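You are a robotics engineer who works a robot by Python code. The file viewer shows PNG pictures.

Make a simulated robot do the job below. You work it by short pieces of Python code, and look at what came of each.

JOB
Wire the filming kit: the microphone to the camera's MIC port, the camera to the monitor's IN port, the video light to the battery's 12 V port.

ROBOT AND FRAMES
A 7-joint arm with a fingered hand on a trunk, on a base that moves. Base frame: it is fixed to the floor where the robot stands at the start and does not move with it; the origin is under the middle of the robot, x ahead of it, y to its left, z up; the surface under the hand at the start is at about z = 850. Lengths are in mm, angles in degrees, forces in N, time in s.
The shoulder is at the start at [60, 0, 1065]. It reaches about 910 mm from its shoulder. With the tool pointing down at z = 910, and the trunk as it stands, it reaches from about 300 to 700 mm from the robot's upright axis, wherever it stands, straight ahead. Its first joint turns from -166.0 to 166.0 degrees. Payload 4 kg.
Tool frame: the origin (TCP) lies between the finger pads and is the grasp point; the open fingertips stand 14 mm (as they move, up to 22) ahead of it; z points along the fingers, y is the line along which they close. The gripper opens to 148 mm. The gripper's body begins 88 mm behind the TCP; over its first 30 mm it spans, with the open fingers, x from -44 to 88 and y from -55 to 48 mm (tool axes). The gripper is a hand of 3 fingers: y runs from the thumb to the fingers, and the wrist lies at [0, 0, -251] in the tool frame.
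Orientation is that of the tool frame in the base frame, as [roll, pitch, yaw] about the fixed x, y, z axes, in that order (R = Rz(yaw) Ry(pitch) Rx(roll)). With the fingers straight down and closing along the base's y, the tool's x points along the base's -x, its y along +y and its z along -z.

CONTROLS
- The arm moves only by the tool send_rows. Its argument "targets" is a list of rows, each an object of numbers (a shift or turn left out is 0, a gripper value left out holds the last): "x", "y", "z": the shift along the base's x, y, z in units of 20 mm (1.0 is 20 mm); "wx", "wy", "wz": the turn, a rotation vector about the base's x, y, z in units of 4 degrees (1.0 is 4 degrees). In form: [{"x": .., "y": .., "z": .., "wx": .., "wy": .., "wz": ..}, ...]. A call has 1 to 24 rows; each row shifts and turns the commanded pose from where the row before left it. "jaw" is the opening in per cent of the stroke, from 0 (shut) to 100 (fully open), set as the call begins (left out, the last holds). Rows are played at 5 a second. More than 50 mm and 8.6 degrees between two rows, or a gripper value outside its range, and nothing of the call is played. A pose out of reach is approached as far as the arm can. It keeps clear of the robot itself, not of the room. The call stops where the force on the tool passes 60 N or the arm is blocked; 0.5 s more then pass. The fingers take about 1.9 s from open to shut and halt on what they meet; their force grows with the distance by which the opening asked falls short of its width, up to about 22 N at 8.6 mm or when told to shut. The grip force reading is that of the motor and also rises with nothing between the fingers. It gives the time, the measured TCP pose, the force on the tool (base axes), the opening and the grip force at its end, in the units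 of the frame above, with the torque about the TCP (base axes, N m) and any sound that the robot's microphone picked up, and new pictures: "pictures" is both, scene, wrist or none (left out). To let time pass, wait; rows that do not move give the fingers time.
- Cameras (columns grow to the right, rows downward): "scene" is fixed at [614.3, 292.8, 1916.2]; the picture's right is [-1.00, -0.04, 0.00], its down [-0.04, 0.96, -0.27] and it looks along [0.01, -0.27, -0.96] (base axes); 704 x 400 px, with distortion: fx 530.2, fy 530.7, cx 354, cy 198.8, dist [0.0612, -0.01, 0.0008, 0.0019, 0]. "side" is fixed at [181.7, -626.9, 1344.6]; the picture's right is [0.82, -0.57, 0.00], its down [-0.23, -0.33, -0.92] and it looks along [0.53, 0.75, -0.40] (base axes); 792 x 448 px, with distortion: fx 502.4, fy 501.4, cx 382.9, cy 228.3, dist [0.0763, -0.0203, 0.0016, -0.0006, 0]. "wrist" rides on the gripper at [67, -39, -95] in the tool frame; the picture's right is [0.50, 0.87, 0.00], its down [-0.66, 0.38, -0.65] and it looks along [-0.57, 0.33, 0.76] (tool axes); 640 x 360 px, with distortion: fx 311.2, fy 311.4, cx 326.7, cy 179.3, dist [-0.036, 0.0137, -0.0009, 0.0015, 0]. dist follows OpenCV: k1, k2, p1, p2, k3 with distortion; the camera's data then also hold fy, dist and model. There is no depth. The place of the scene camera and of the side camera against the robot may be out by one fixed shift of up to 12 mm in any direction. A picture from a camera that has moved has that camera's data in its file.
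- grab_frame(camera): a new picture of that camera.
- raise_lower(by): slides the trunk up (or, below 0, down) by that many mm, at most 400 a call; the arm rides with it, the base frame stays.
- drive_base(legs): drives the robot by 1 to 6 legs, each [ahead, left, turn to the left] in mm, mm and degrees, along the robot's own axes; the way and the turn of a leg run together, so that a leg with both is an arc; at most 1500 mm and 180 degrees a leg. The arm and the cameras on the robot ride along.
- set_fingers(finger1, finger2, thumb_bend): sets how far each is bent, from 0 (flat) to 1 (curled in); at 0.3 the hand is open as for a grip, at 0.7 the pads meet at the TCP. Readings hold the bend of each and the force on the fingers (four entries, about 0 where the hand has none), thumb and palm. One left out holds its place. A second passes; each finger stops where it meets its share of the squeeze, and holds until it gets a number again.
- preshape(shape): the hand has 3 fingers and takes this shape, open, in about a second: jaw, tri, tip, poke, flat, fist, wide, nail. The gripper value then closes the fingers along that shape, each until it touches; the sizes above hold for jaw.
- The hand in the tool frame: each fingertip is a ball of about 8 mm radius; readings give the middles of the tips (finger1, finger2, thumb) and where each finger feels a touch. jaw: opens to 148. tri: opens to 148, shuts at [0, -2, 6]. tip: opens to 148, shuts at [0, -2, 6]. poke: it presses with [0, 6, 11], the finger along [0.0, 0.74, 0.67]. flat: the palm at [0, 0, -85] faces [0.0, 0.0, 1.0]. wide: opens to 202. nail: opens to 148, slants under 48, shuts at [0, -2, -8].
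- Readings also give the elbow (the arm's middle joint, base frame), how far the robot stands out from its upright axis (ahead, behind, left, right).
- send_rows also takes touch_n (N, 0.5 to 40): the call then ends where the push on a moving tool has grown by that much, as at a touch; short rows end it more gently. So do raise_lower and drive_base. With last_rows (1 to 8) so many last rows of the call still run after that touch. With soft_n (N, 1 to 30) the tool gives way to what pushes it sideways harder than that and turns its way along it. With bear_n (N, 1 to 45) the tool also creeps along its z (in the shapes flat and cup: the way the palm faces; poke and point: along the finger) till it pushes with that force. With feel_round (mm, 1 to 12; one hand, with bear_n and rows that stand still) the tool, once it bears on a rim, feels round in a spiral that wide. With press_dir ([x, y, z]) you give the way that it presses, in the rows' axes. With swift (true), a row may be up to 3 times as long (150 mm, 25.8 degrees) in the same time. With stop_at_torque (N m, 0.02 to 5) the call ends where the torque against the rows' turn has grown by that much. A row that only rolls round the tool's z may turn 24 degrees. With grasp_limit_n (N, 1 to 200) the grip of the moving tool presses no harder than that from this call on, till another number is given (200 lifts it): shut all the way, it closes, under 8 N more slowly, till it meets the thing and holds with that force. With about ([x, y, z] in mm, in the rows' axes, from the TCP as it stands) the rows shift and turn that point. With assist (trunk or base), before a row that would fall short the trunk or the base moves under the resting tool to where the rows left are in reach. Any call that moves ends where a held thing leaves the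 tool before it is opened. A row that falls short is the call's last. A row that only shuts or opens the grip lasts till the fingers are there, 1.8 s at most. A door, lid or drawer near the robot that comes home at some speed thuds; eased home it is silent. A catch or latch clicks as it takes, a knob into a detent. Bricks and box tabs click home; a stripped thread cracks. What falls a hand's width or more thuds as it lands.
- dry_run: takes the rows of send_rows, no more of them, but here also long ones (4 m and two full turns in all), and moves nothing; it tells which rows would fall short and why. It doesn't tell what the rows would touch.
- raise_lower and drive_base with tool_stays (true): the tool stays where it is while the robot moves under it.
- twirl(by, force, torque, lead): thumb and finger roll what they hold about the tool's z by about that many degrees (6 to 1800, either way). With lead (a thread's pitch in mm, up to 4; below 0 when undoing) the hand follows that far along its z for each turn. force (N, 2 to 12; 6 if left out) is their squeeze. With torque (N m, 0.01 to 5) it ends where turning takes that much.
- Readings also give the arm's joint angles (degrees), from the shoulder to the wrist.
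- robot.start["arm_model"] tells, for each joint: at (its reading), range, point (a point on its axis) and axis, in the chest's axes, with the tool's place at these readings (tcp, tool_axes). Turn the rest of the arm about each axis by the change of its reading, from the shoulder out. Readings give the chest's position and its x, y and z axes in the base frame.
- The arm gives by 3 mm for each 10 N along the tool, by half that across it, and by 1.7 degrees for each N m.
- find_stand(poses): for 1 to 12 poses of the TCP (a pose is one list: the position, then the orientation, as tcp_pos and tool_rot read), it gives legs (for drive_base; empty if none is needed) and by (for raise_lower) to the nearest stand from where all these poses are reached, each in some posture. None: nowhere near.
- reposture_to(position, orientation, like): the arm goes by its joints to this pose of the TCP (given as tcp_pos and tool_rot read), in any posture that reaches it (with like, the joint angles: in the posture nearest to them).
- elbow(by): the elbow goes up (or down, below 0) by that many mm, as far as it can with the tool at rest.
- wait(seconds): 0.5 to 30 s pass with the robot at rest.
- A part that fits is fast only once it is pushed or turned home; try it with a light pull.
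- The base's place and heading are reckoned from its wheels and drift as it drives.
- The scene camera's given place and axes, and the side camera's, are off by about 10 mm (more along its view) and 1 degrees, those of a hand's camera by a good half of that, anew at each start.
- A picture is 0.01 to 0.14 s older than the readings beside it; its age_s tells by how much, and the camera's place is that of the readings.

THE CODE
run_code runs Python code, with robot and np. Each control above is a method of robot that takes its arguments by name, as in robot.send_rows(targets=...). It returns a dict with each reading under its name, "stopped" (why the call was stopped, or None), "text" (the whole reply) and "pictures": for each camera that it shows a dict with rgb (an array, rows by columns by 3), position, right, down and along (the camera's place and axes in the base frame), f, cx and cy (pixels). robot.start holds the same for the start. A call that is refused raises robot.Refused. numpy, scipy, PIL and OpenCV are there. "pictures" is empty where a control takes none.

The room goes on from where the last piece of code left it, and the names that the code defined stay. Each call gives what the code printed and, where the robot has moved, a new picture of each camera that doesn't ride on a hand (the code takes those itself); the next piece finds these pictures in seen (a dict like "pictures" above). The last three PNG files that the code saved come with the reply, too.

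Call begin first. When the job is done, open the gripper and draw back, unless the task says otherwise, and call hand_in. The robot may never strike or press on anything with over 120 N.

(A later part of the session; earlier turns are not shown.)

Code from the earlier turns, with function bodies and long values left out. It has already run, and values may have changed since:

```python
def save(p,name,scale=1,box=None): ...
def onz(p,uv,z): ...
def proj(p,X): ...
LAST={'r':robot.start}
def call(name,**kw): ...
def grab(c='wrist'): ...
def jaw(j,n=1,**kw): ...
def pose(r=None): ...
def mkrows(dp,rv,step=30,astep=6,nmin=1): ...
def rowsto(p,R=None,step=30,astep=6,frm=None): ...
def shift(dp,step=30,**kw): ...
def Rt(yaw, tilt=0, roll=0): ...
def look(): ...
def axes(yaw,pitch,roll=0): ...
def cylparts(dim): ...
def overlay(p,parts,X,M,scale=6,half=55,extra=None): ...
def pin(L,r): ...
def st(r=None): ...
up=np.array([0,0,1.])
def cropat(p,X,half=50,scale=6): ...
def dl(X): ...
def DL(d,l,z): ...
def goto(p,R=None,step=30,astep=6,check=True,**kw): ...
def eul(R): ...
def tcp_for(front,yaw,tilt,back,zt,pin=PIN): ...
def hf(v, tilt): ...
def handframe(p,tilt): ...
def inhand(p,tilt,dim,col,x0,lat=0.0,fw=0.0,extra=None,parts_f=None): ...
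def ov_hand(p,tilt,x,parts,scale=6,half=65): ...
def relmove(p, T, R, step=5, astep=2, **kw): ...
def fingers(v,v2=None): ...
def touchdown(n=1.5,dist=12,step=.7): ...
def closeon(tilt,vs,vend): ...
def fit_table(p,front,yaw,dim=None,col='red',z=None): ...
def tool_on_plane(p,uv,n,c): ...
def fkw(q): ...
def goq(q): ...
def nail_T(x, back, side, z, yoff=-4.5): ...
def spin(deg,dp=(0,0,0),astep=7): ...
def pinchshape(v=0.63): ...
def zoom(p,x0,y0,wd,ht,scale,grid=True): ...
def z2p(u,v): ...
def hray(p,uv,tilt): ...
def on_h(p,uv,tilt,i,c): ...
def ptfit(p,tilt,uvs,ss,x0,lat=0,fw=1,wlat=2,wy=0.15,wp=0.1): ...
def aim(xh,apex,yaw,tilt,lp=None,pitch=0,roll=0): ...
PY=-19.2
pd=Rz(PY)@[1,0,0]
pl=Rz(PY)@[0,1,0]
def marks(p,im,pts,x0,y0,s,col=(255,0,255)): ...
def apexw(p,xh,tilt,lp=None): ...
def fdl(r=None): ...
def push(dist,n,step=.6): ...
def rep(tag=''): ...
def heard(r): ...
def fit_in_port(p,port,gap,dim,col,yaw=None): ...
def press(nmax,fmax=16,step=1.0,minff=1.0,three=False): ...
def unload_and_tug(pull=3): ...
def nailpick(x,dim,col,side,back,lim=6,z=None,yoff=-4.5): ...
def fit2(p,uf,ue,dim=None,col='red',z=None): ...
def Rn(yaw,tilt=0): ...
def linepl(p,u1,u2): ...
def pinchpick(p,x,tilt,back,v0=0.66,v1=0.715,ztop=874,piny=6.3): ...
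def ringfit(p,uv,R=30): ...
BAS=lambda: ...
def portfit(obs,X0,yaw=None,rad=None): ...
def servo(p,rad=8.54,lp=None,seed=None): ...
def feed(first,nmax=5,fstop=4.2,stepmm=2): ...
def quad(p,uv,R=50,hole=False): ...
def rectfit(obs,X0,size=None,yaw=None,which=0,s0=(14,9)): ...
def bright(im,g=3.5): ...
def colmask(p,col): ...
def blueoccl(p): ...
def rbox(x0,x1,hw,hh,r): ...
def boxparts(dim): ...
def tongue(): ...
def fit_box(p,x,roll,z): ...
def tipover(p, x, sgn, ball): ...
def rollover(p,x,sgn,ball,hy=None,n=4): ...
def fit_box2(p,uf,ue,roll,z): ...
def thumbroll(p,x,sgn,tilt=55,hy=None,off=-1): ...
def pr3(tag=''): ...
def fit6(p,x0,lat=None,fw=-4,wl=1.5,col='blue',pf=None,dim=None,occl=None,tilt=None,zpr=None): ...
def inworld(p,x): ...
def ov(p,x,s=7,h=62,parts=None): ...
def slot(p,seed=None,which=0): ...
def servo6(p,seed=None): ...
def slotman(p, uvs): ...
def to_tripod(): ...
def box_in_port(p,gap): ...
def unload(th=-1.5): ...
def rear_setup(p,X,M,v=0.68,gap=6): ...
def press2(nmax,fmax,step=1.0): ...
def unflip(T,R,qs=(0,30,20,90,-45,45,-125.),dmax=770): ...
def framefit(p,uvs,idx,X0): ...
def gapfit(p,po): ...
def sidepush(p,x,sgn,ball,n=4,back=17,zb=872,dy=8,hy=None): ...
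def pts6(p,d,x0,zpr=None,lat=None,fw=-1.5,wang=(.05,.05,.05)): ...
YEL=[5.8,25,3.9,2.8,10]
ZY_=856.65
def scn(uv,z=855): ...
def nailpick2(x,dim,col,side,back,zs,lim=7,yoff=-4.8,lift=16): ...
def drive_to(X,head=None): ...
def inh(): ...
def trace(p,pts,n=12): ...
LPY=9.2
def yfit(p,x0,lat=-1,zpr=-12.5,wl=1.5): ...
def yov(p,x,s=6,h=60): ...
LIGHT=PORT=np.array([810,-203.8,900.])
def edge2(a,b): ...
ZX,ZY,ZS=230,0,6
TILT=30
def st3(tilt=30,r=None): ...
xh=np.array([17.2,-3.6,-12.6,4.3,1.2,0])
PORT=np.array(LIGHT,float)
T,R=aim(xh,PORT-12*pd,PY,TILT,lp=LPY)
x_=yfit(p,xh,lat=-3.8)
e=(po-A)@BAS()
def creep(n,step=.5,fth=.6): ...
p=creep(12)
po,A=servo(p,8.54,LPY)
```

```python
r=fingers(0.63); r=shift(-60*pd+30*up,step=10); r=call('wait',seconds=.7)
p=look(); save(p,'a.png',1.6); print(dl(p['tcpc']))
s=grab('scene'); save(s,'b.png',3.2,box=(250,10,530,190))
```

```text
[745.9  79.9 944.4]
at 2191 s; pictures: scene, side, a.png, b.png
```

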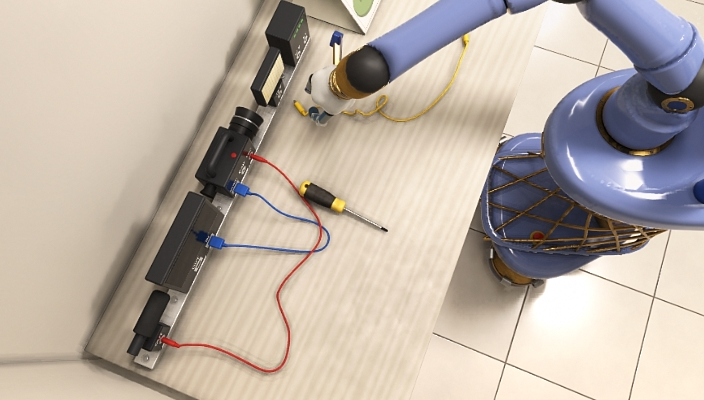

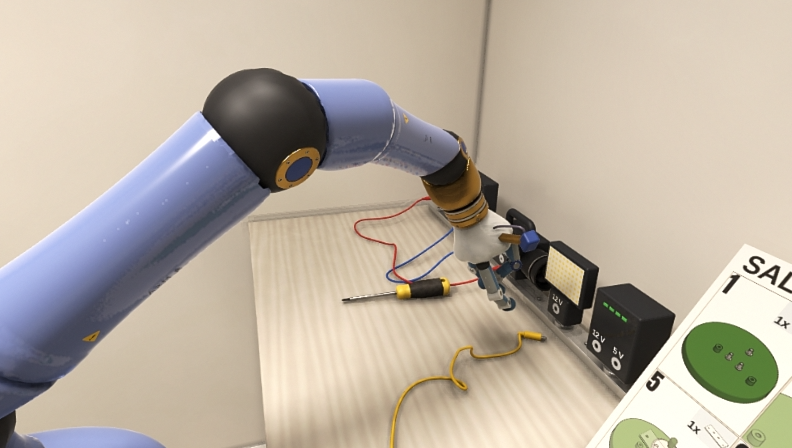

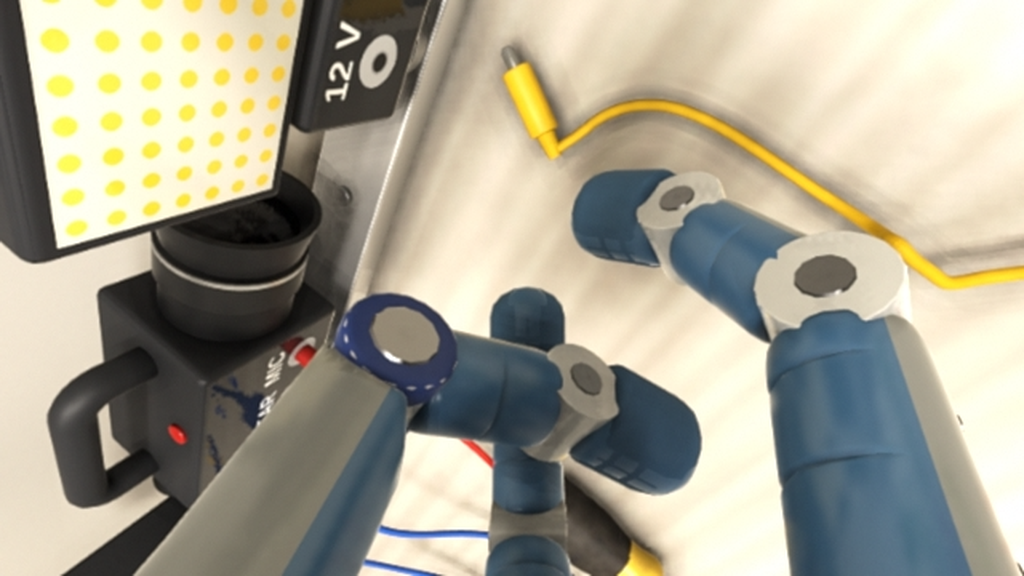

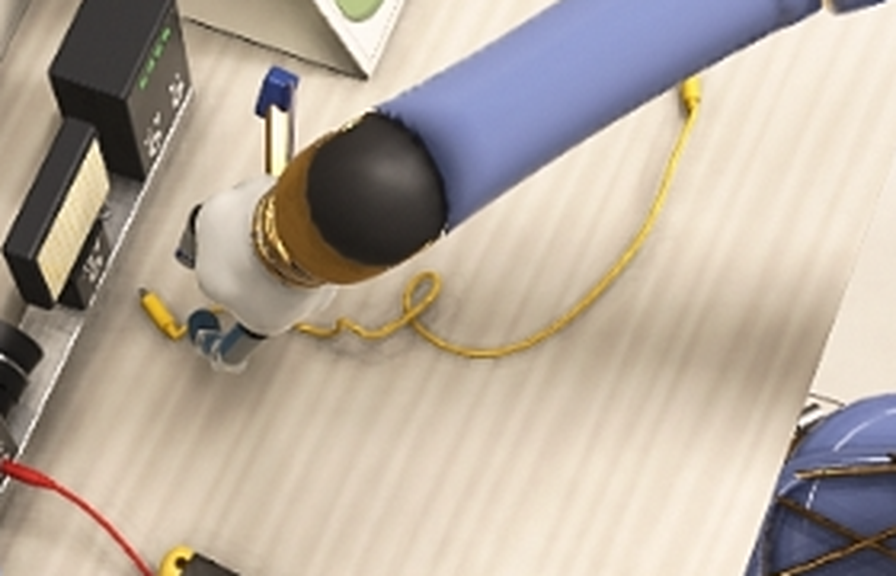

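```python
F_=onz(p,(517/1.6,68/1.6),ZY_); B_=onz(p,(555/1.6,155/1.6),ZY_); d_=F_-B_; yw=np.degrees(np.arctan2(d_[1],d_[0])); print(F_,dl(F_),yw)
x=fit_table(p,F_,yw,YEL,'yellow',ZY_); print(x,dl(x[:3]))
save(overlay(p,cylparts(YEL)+pin(LPY,2.75),x[:3],axes(*x[3:5]),6,60),'a.png')
for uv in [(415,325),(445,347),(480,354),(520,347),(560,327),(600,290),(640,235),(670,165),(692,110)]:
    print(uv,scn((250+uv[0]/3.2,10+uv[1]/3.2)))
```

```text
[ 781.1 -206.9  856.6] [805.4  65.7 856.6] -52.523736703755745
[ 781.8 -206.   856.7  -49.8   -0.5] [805.7  66.8 856.7]
(415, 325) [611.7   4.8]
(445, 347) [587.1  12.3]
(480, 354) [563.3   8.4]
(520, 347) [540.   -6.4]
(560, 327) [520.  -30.1]
(600, 290) [504.  -65.7]
(640, 235) [ 492.4 -114.5]
(670, 165) [ 490.8 -172.5]
(692, 110) [ 490.5 -218.4]
at 2191 s; pictures: a.png
```

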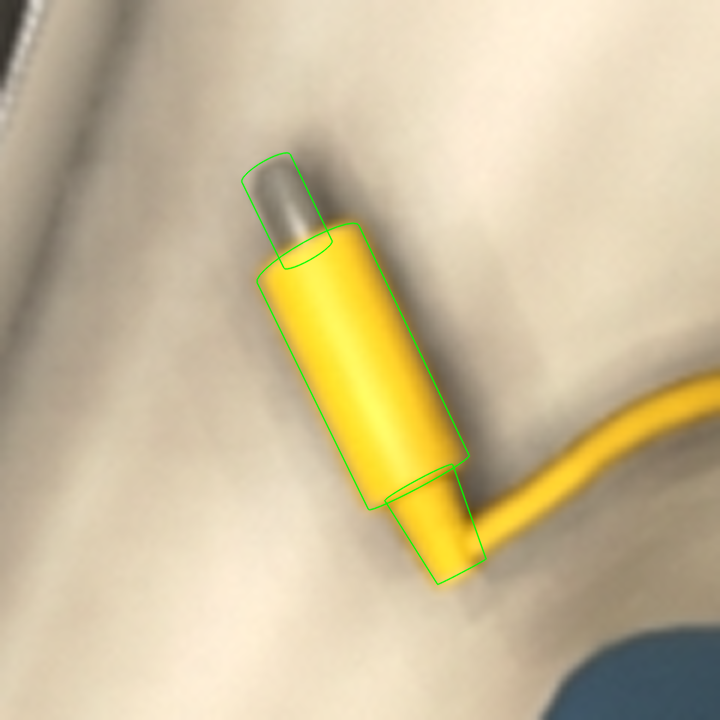

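```python
def tipsrel(p,x):
    tp=np.array(LAST['r']['fingertips']); tw=p['tcpc']+tp@p['Rc'].T
    return (tw[:2]-x[:3])@axes(x[3],0),tw
def over(p,x,back,z=890,yaw=None,zfit=None):
    yaw=x[3] if yaw is None else yaw
    G=np.array(x[:3])-back*axes(x[3],0)[:,0]
    T,R=tcp_for(G,yaw,30,0,z,np.array([0,7.0,5.7])); r=relmove(p,T,R,step=6,astep=3); r=call('wait',seconds=.5)
    p=look(); x=fit_table(p,x,x[3],YEL,'yellow',zfit or ZY_); print('plug',x,dl(x[:3]),'tips',tipsrel(p,x)[0].round(1).tolist())
    return p,x
T,R=tcp_for(x[:3],x[3],30,16,890,np.array([0,7.0,5.7])); print(robot.dry_run(targets=rowsto(T,R,60,12)[:24])['text'])
r=call('send_rows',targets=[{}],grasp_limit_n=10)
p,x=over(p,x,16,895); p,x=over(p,x,16,880)
save(overlay(p,cylparts(YEL)+pin(LPY,2.75),x[:3],axes(*x[3:5]),5,90,extra=list(tipsrel(p,x)[1])),'a.png'); st3()
```

```text
every row is in reach
fingertips at the last pose, as now bent (base frame): [[756.0, -204.0, 881.0], [783.0, -181.0, 881.0], [745.0, -163.0, 910.0]]
plug [ 779.6 -206.1  856.6  -50.9   -0. ] [803.7  66.  856.6] tips [[-18.1, -16.2, 28.4], [-18.8, 17.7, 29.7]]
plug [ 780.7 -205.6  856.7  -49.6   -0.6] [804.5  66.8 856.7] tips [[-17.8, -16.3, 12.2], [-17.0, 17.5, 13.3]]
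z 880.8 F [0.14, 0.02, -0.24] ff [0.1, 0.0] sep 33.9 tips [ -5.5 -17.5 -10.2] [-5.6 16.4 -9.1]
at 2196 s; pictures: scene, side, a.png
```

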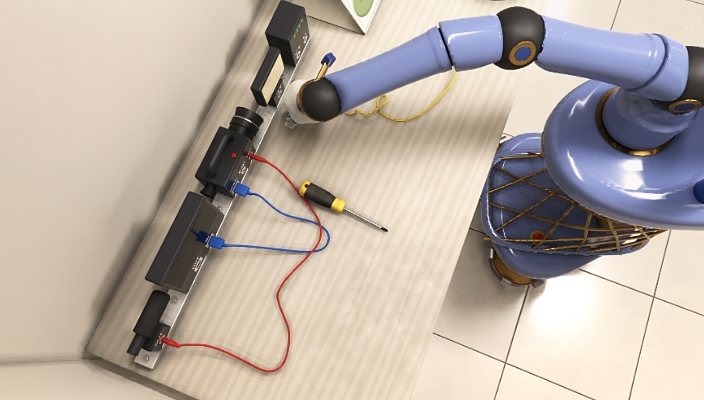

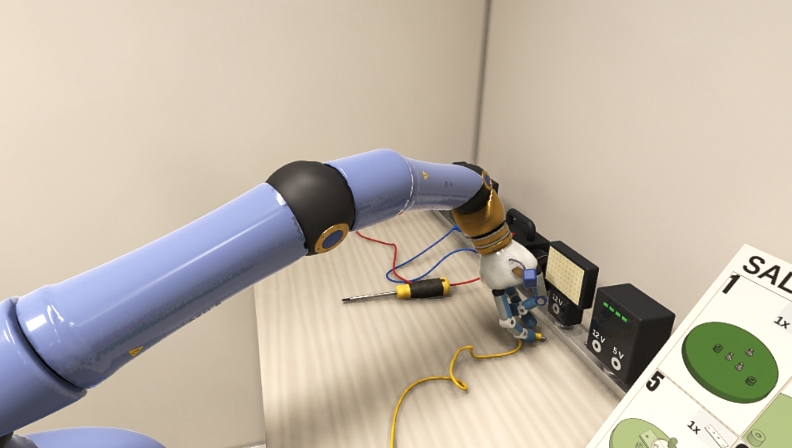

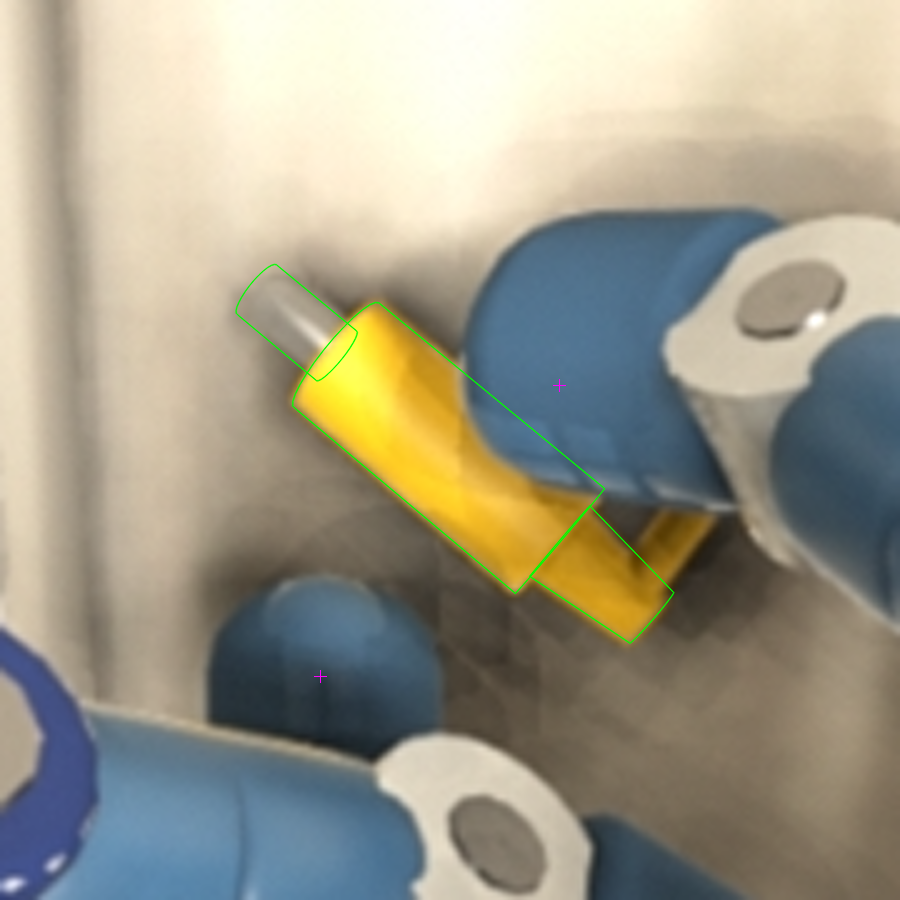

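```python
def pinch2(press=-1.2):
    r=fingers(0.666); st3()
    r=touchdown(2.0,9.6,.4); st3()
    if not r['stopped'] : r=touchdown(2.0,5,.4); st3()
    r=shift([0,0,press],step=.6); r=call('wait',seconds=.5); st3()
    r=fingers(0.70); st3()
    r=call('send_rows',targets=[{}],grasp_limit_n=14); r=fingers(0.715); st3()
    for dz in (1,1,2,8):
        r=shift([0,0,dz],step=1.5)
    r=call('wait',seconds=.5); st3()
    return look()
r=shift(-1.5*axes(x[3],0)[:,0]+[0,0,-2])
p=pinch2()
xh1=yfit(p,np.array([17,-2,-12,0,0,0.]),lat=(hf(LAST['r']['fingertips'][0],30)[1]+hf(LAST['r']['fingertips'][1],30)[1])/2); print(xh1)
save(yov(p,xh1,6,70),'a.png')
```

```text
z 878.9 F [0.02, 0.02, 0.01] ff [0.0, 0.0] sep 26.1 tips [ -3.9 -12.6  -8.8] [-4.2 13.5 -9.7]  
z 870.4 F [0.4, 0.2, 0.0] ff [0.4, 0.4] sep 26.1 tips [ -3.9 -12.6  -8.8] [-4.2 13.5 -9.7] touch-tip [ 2.1  3.4 -9.3] [ 2.1 -3.1 -8.8] -  
z 870.2 F [-0.4, 0.6, 0.6] ff [0.1, 0.2] sep 26.2 tips [ -4.1 -14.1 -10. ] [-3.5 12.1 -8.7] stopped in row 2: the held thing left th 
z 868.1 F [0.98, -0.11, 2.84] ff [1.3, 1.8] sep 26.2 tips [ -3.9 -13.4  -9.9] [-3.9 12.8 -9.6] touch-tip [ 1.5  2.7 -8.5] [ 2.1 -3.8 -8.5] -  
z 866.9 F [-0.06, 0.73, 2.38] ff [1.9, 4.1] sep 24.0 tips [ -2.1 -12.8  -8.8] [-1.  11.2 -8.2] touch-tip [ 0.5  5.9 -1.4] [ 1.1 -5.6 -5.8] -  
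z 869.2 F [0.52, 1.04, 3.86] ff [9.9, 5.5] sep 20.8 tips [ -0.  -14.5  -8.8] [ 0.2  6.2 -6.3] touch-tip [ 0.4  3.2 -6. ] [-0.2 -5.3 -2.9] -  
z 879.5 F [0.26, -0.01, -0.16] ff [3.3, 3.5] sep 23.2 tips [ -4.5 -14.8 -13.9] [-0.6  6.8 -6.4] touch-tip [ 1.7  6.1 -0.5] [ 0.7 -4.4 -8.2] -  
[ 13.7  -6.8 -17.4  -1.8 -16.1   0. ]
at 2212 s; pictures: scene, side, a.png
```

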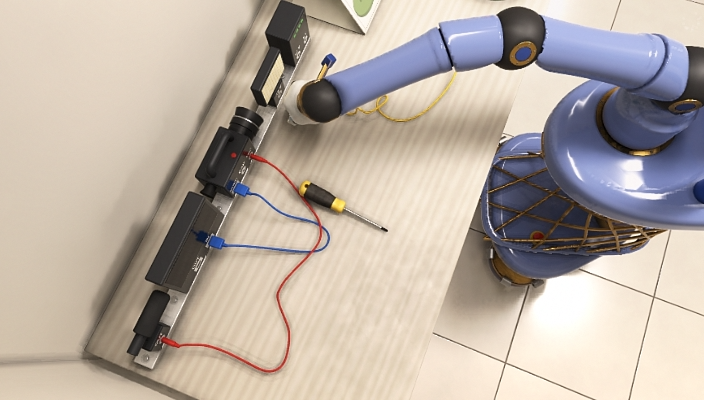

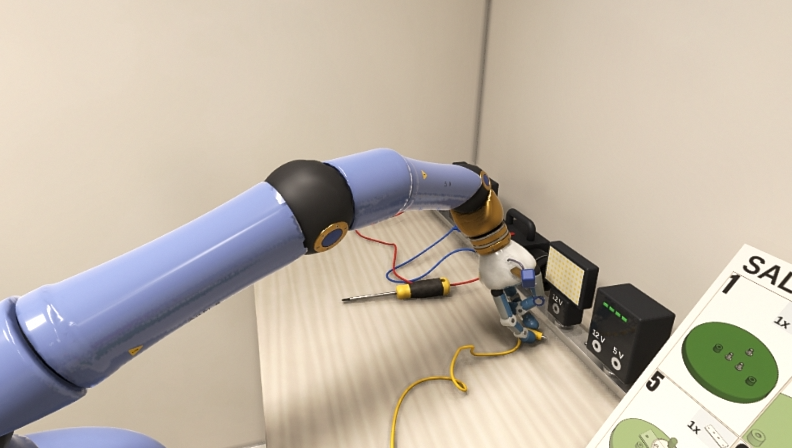

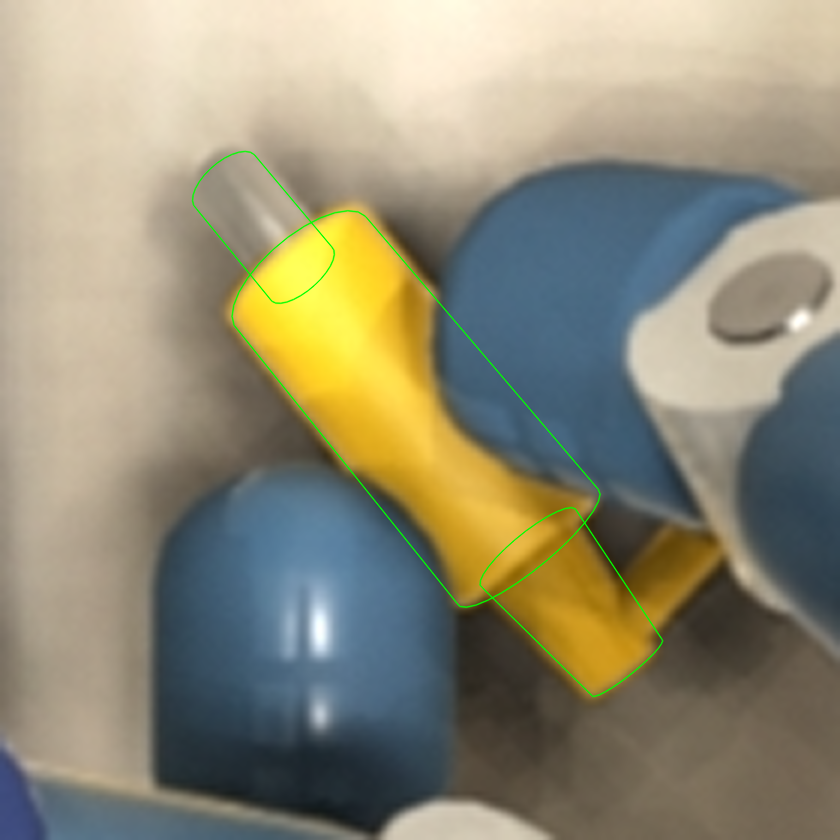

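```python
r=call('wait',seconds=3); st3(); p=look()
for x0 in ([13.7,-6.8,-17.4,-1.8,-16.1,0],[13,-7,-16,-6,-10,0]):
    xh1=yfit(p,np.array(x0),lat=-3.2,zpr=-15); print(xh1)
save(yov(p,xh1,6,70),'a.png')
```

```text
z 879.5 F [0.03, 0.08, -0.29] ff [3.4, 3.6] sep 23.2 tips [ -4.5 -14.8 -13.9] [-0.6  6.8 -6.4] touch-tip [ 1.4  6.1 -0.2] [ 1.  -5.5 -8.2] -  
[ 14.   -6.6 -18.   -4.3 -12.    0. ]
[ 14.   -6.5 -18.1  -3.8 -12.8   0. ]
at 2215 s; pictures: scene, side, a.png
```

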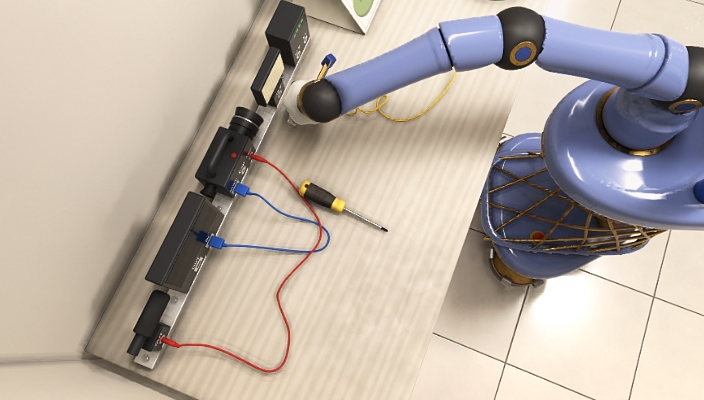

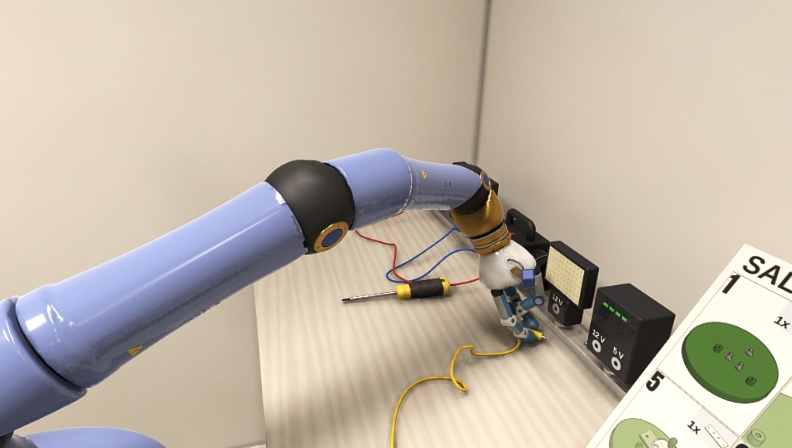

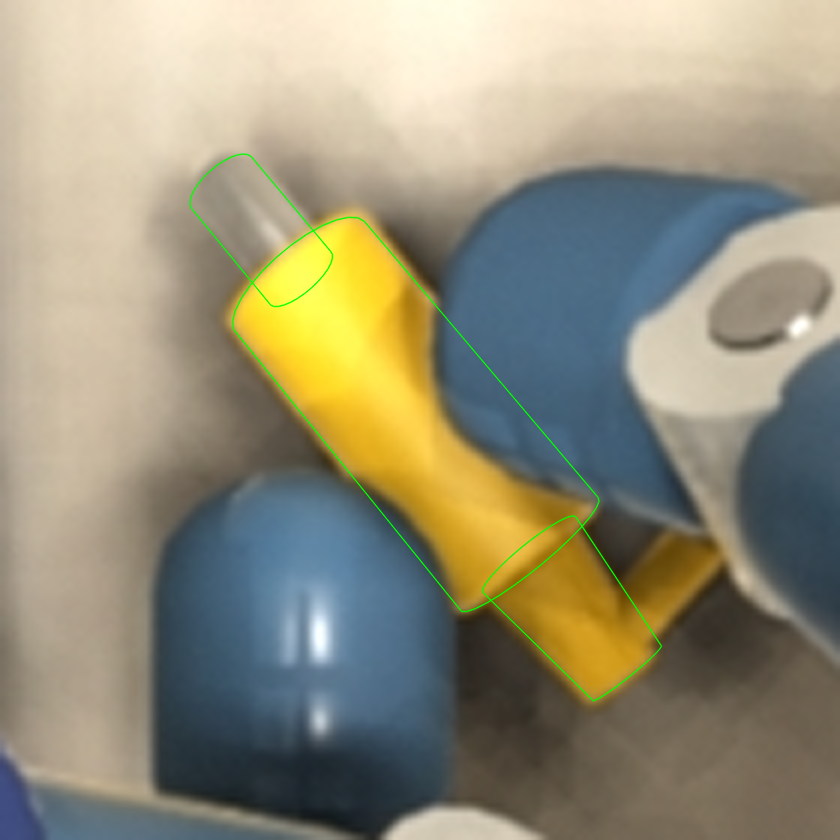

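```python
xh=np.array([13.9,-6.7,-17.6,-3.5,-13,0])
A=apexw(p,xh,TILT,LPY); print(dl(A))
T,R=aim(xh,DL(826,66,861.5),PY,TILT,lp=LPY,pitch=-5); print(dl(T))
r=shift([0,0,5],step=2); p=look()
r=relmove(p,T+[0,0,3],R,step=3,astep=1.5); r=shift([0,0,-3],step=1); r=call('wait',seconds=.6); st3()
p=look(); print(yfit(p,xh,lat=-3.2,zpr=-15), dl(apexw(p,xh,TILT,LPY)))
save(yov(p,xh,5,90),'a.png')
```

```text
[807.9  56.1 859. ]
[800.2  71.7 877.7]
z 878.6 F [0.16, 0.08, -0.43] ff [3.1, 3.2] sep 22.0 tips [ -4.5 -14.8 -13.9] [-1.2  5.6 -6.2] touch-tip [ 1.6  5.2 -1.6] [ 1.8 -5.  -7.9] -  
[ 13.6  -8.2 -18.6  -9.1 -12.7   0. ] [828.1  66.3 863.9]
at 2223 s; pictures: scene, side, a.png
```

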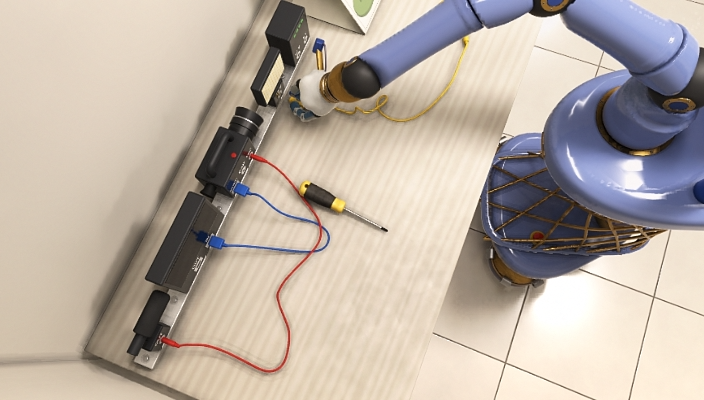

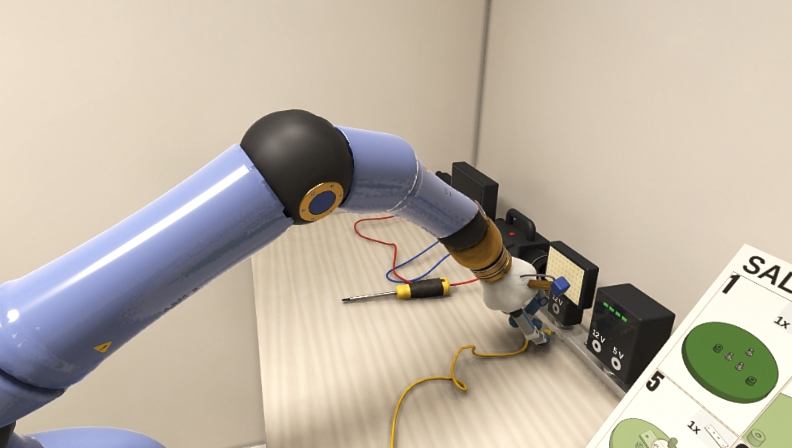

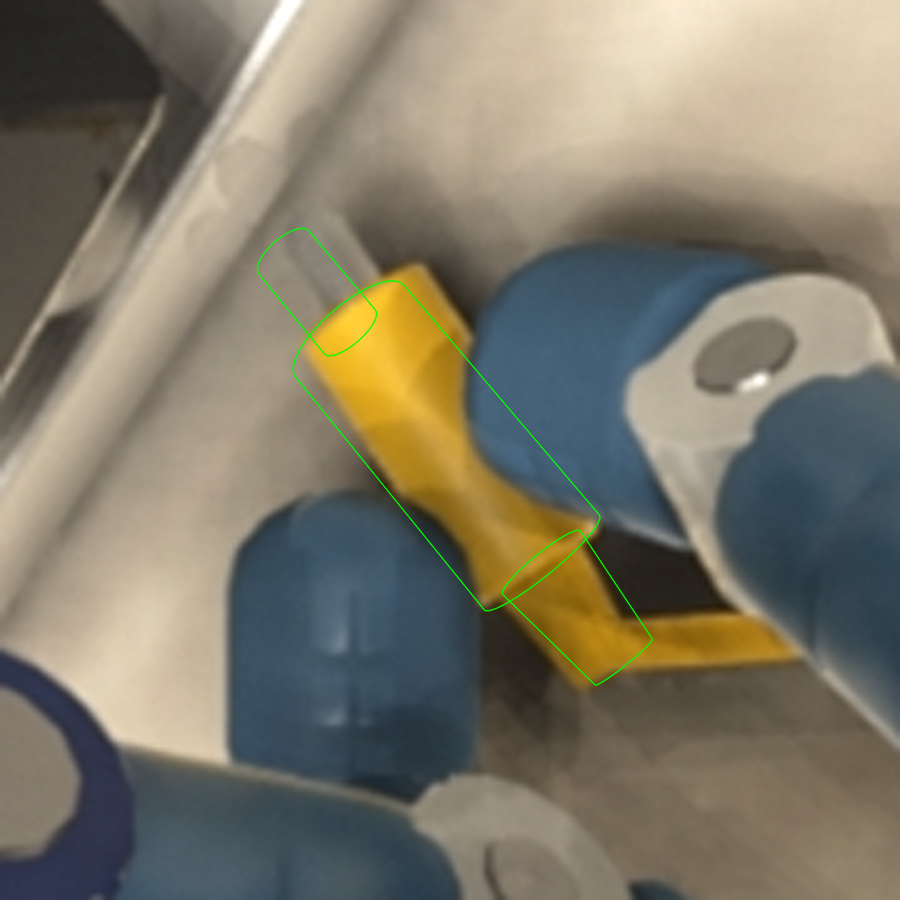

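```python
R0=Rt(PY,30)
for d,l,z in [(785,85,890),(740,120,895),(660,130,895),(580,110,895),(545,50,895)]:
    r=goto(DL(d,l,z),R0,step=8,astep=2); st3()
    if min(r['finger forces'][:2])<1: break
r=call('wait',seconds=.6); p=look(); save(p,'a.png',1.6)
s=grab('scene'); save(s,'b.png',3.2,box=(250,10,530,190))
```

```text
z 891.8 F [0.2, 0.2, 0.3] ff [3.2, 3.2] sep 22.0 tips [ -4.5 -14.8 -13.9] [-1.2  5.6 -6.2] touch-tip [ 1.5  4.6 -1.4] [ 2.7 -5.3 -8.8] -  
z 894.3 F [-0.3, 0.4, 0.0] ff [3.2, 3.2] sep 22.6 tips [ -4.  -15.4 -14. ] [-1.2  5.6 -6.2] touch-tip [ 1.2  5.  -1.7] [ 2.1 -5.1 -9.1] -  
z 893.7 F [0.4, -1.2, 0.0] ff [3.3, 3.3] sep 22.6 tips [ -4.  -15.4 -14. ] [-1.2  5.6 -6.2] touch-tip [ 1.4  6.1 -1.7] [ 1.7 -5.3 -7.7] -  
STOPPED stopped in row 11: the held thing left the tool; the commanded pose is now the measured one
off by [12.3 -2.3  0.6]
Traceback (most recent call last):
  File "code306", line 4, in <module>
    r=goto(DL(d,l,z),R0,step=8,astep=2); st3()
  File "code37", line 9, in goto
    if r['stopped'] and not kw.get('touch_n'): raise RuntimeError(r['stopped'])
                                               ^^^^^^^^^^^^^^^^^^^^^^^^^^^^^^^^
RuntimeError: stopped in row 11: the held thing left the tool; the commanded pose is now the measured one
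at 2231 s; pictures: scene, side
```

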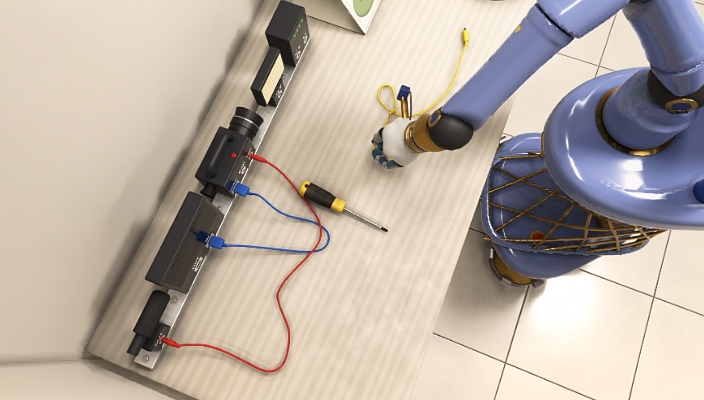

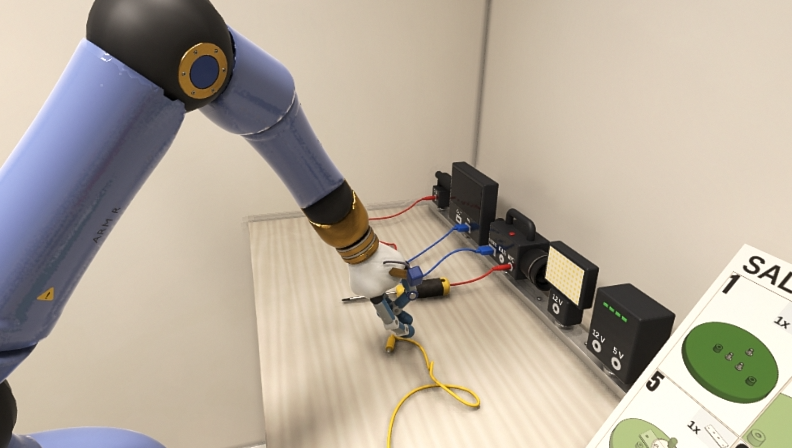

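```python
r=fingers(0.63); r=goto(DL(540,90,950),R0,step=15); r=call('wait',seconds=.6); p=look(); save(p,'a.png',1.6)
s=grab('scene'); save(s,'b.png',3.2,box=(250,10,530,190)); save(grab('side'),'c.png',4,box=(330,280,550,448))
```

```text
at 2235 s; pictures: scene, side, a.png, b.png, c.png
```

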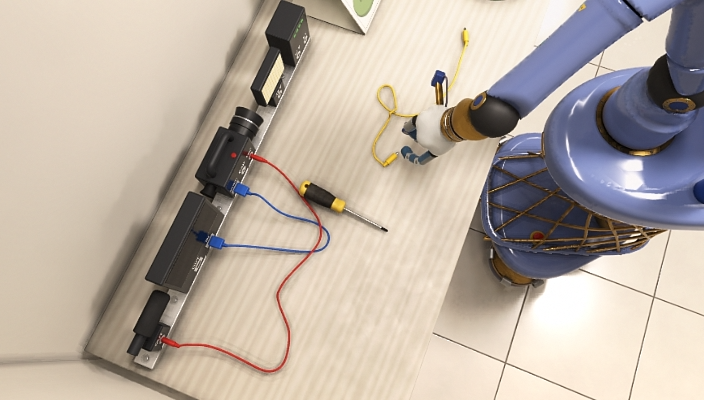

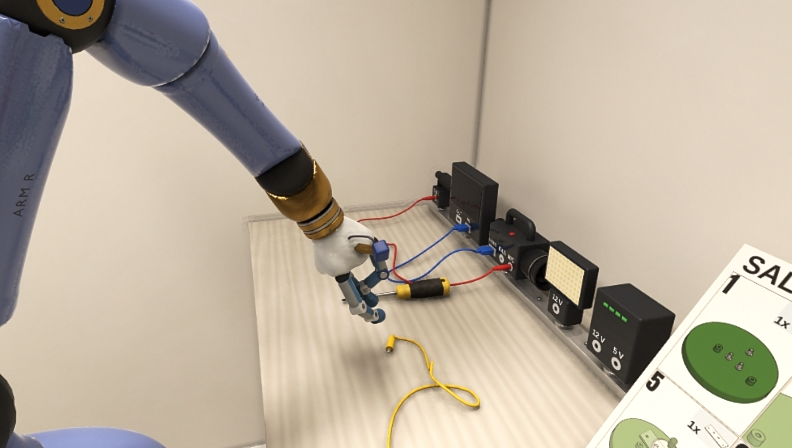

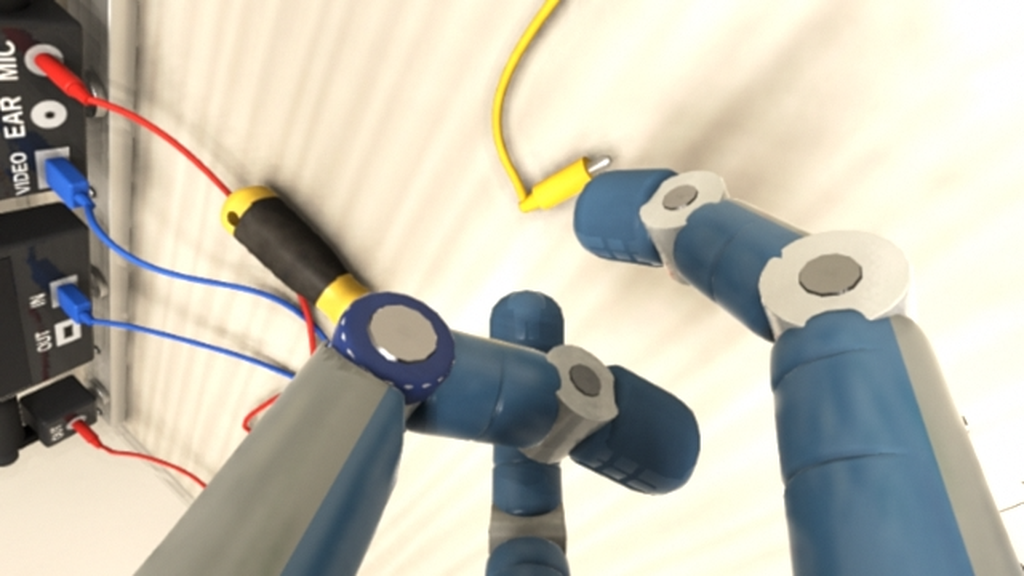

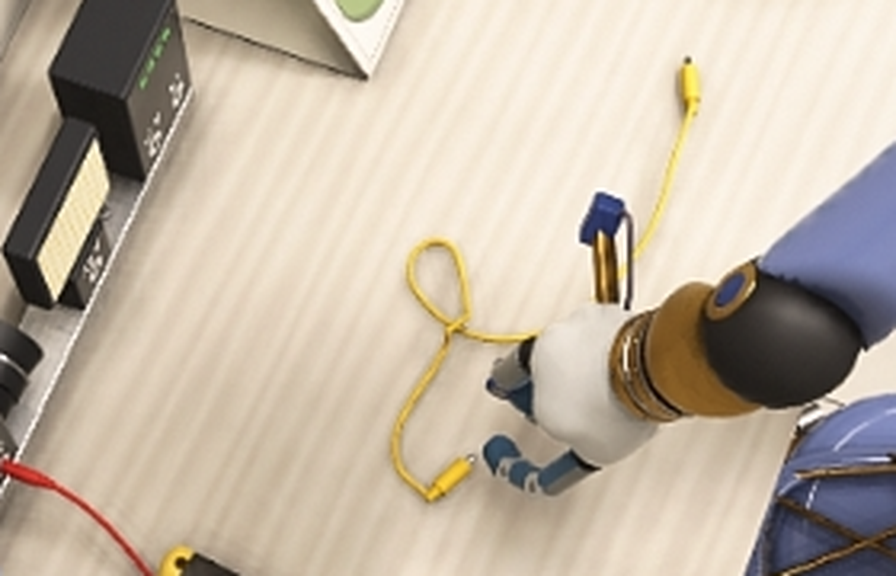

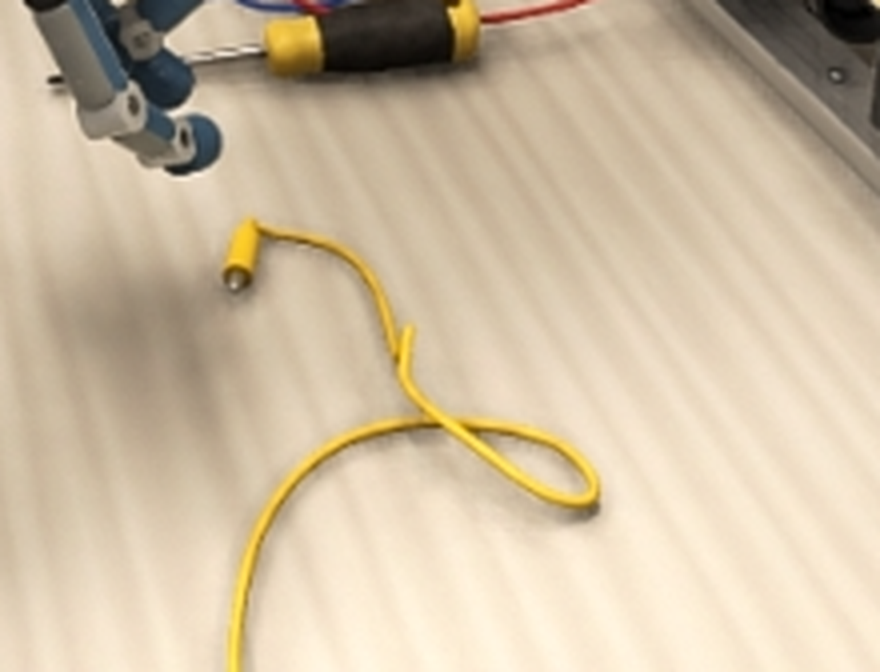

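```python
F_=onz(p,(588/1.6,170/1.6),ZY_); B_=onz(p,(523/1.6,205/1.6),ZY_); d_=F_-B_; yw=np.degrees(np.arctan2(d_[1],d_[0])); print(F_,dl(F_),yw)
x=fit_table(p,F_,yw,YEL,'yellow',ZY_); print(x,dl(x[:3]))
print(LAST['r']['joints'] if 'joints' in LAST['r'] else LAST['r'].keys())
print([ (j['range']) for j in robot.start['arm_model']['joints']] if 'joints' in robot.start['arm_model'] else robot.start['arm_model'])
```

```text
[558.1 -96.8 856.6] [558.4  95.  856.6] -133.5039254760027
[ 558.8  -95.8  856.6 -134.     0.7] [558.7  96.2 856.6]
dict_keys(['stopped', 'text', 'time', 'tcp_pos', 'tool_rot', 'ft_force', 'mean force', 'ft_torque', 'width', 'grip_force', 'shape', 'bend', 'finger forces', 'fingertips', 'joint angles', 'elbow', 'trunk travel left (down, up)', 'robot x, y, heading', 'stands out', 'chest position', 'chest axes', 'pictures'])
{'at': [-13.99, -3.12, -6.04, 87.17, -0.34, 95.87, -82.16], 'range': [[-164.0, 164.0], [-84.0, 118.0], [-147.0, 147.0], [2.0, 147.0], [-164.0, 164.0], [-115.0, 115.0], [-172.0, 172.0]], 'point': [[60.0, -0.1, -161.7], [60.0, -0.1, 0.2], [54.7, -1.4, 101.0], [78.3, 0.5, 338.3], [176.6, 14.0, 385.3], [393.2, 44.1, 408.0], [393.3, 44.1, 338.0]], 'axis': [[0.0, 0.0001, -1.0], [-0.2417, 0.9704, 0.0001], [-0.0528, -0.0132, 0.9985], [-0.1383, 0.9904, 0.0058], [0.9852, 0.137, 0.1034], [-0.1377, 0.9905, -0.0001], [0.0011, 0.0001, -1.0]], 'slides': [False, False, False, False, False, False, False], 'tcp': [393.5, 44.1, 157.3], 'tool_axes': [[-1.0, -0.0014, -0.0011], [-0.0014, 1.0, 0.0001], [0.0011, 0.0001, -1.0]]}
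at 2235 s; pictures: none, as the robot has not moved
```

```python
print(LAST['r']['joint angles'])
r=goto(DL(550,105,960),Rt(-44,0),step=15,astep=4); print(r['joint angles'])
r=call('send_rows',targets=[{}],grasp_limit_n=200); r=call('set_fingers',thumb_bend=0.6); r=call('wait',seconds=2)
r=call('preshape',shape='nail'); r=jaw(20,3); r=call('wait',seconds=1); print(r['fingertips'],r['width'])
print(robot.dry_run(targets=mkrows(DL(520,-30,880)-pose()[0],[0,0,135],100,20)[:24])['text'])
p=look(); save(p,'a.png',1.5)
```

```text
[15.8, 18.7, 41.3, 119.7, -59.6, 37.1, -92.0]
[20.3, 35.6, 46.1, 89.3, -27.3, 66.8, -103.6]
[[20.0, 12.3, -8.6], [-20.1, 11.3, -8.2], [0.4, -23.0, -7.7]] 30.4
would fall short: row 6, 7 (row 6: joint 7 at its end (1 is at the shoulder); short by 22.0 mm and 19.0 degrees; another posture of the arm reaches the last pose; with assist the robot looks for a place from which the rows are in reach)
fingertips at the last pose, as now bent (base frame): [[500.0, -215.0, 889.0], [460.0, -215.0, 888.0], [480.0, -180.0, 889.0]]
at 2246 s; pictures: scene, side, a.png
```

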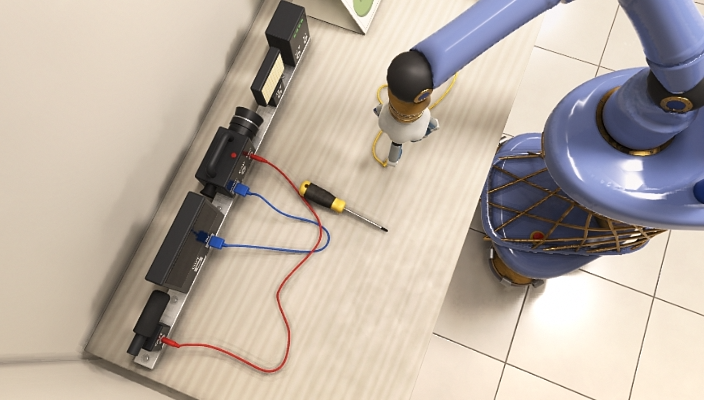

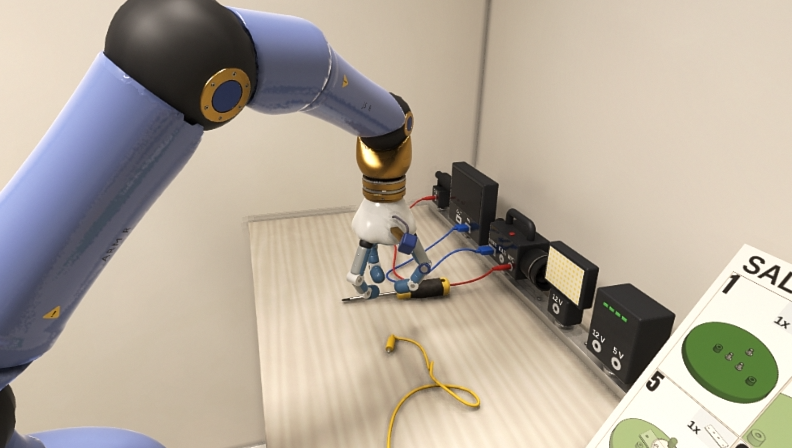

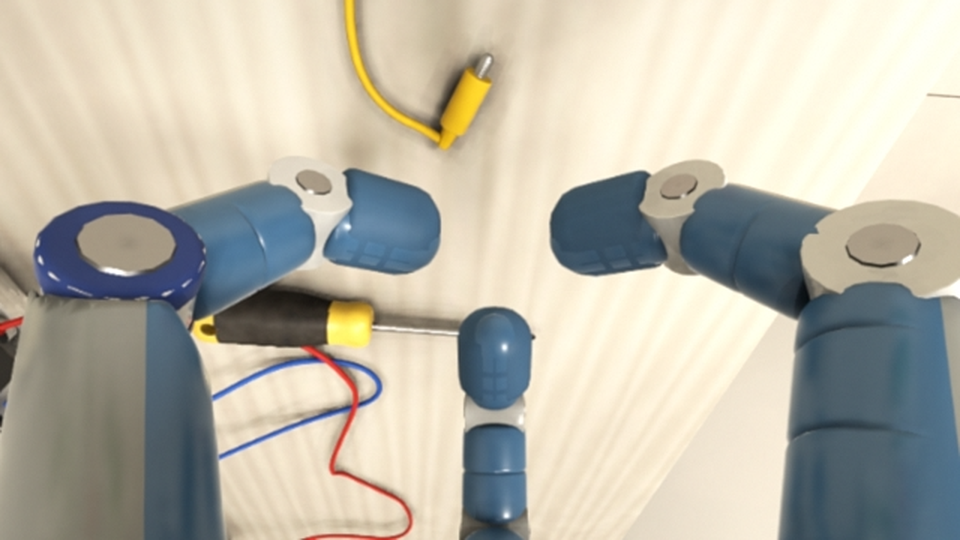

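```python
r=spin(-180); print(r['joint angles'])
r=jaw(16,3); r=call('wait',seconds=.5); print(r['fingertips'],r['width'])
T,R=nail_T(x,11,-1,850.85+26,-4.3); r=goto(T,R,step=10,astep=3); r=call('wait',seconds=.5); p=look()
x=fit_table(p,x,x[3],YEL,'yellow',ZY_); print(x)
save(overlay(p,cylparts(YEL),x[:3],axes(*x[3:5]),4,110),'a.png')
```

```text
[-5.7, 28.8, 7.4, 88.9, -3.4, 62.6, 58.5]
[[17.0, 9.8, -7.9], [-16.8, 10.8, -8.9], [-0.3, -20.3, -7.9]] 23.7
[ 558.7  -93.7  856.7 -133.6   -0.1]
at 2256 s; pictures: scene, side, a.png
```

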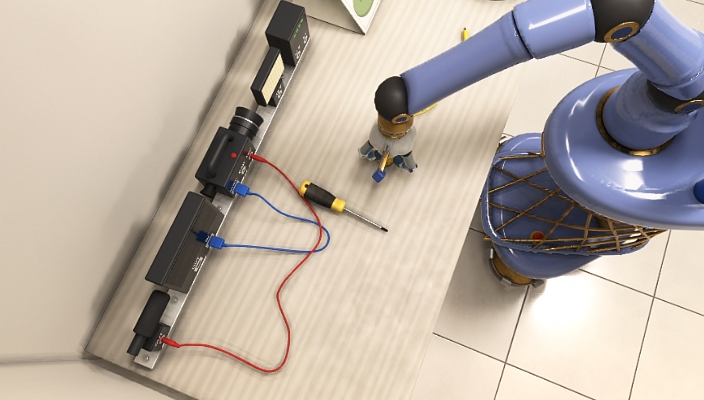

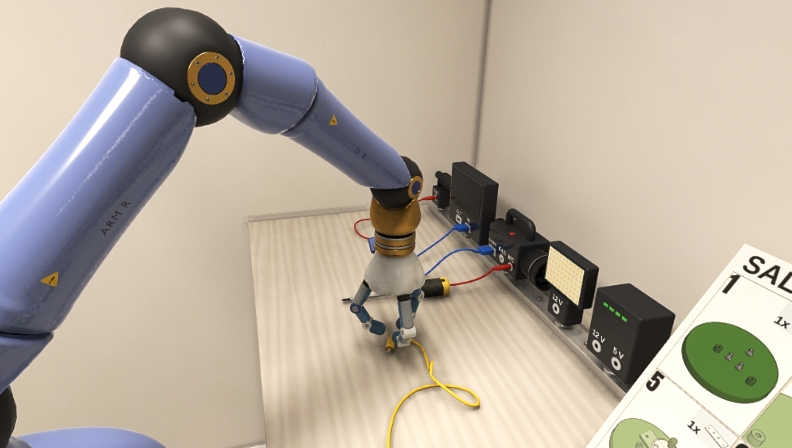

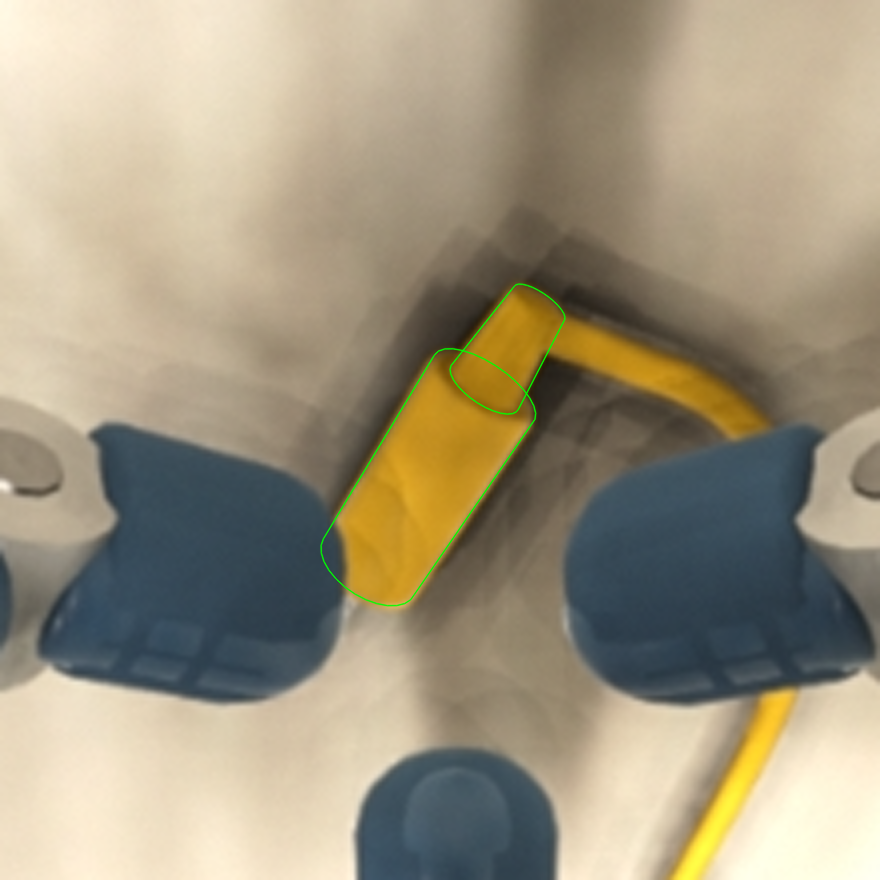

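```python
r=jaw(12,3); r=call('wait',seconds=.5); print(r['fingertips'],r['width'])
p=look(); x=fit_table(p,x,x[3],YEL,'yellow',ZY_)
T,R=nail_T(x,8,-1,850.85+12,-3.6); r=relmove(p,T,R); st()
r=touchdown(3,16,.8); st()
p=look(); save(cropat(p,p['tcpc'],110,4),'a.png')
```

```text
[[15.5, 9.2, -7.7], [-14.6, 8.3, -8.6], [-0.4, -16.9, -7.8]] 17.2
t 2259.3 tcp [566.2, -90.1, 863.0] F [-0.5, -0.1, 1.0] T [0.02, 0.0, 0.0] ff [0.0, 0.1, 0.0, 0.1, 0.0, 0.1] tips [[15.5, 9.2, -7.7], [-14.6, 8.3, -8.6]] bend [0.71, 0.71, 0.58] 
t 2263.8 tcp [566.5, -90.4, 850.5] F [-0.7, 0.2, 1.5] T [-0.01, -0.01, -0.01] ff [0.6, 0.3, 0.0, 0.0, 0.4, 0.0] tips [[14.6, 8.1, -8.0], [-14.9, 8.0, -8.1]] bend [0.71, 0.71, 0.58] stopped in row 20: the force on the tool changed by as much as was asked; the commanded pose now lies on the row's line, as far along as the tool got
   > touch: [[15.2, 0.4, -5.8], -, [0.3, -10.2, -7.0]]
crop origin 218 62 scale 4
at 2264 s; pictures: scene, side, a.png
```

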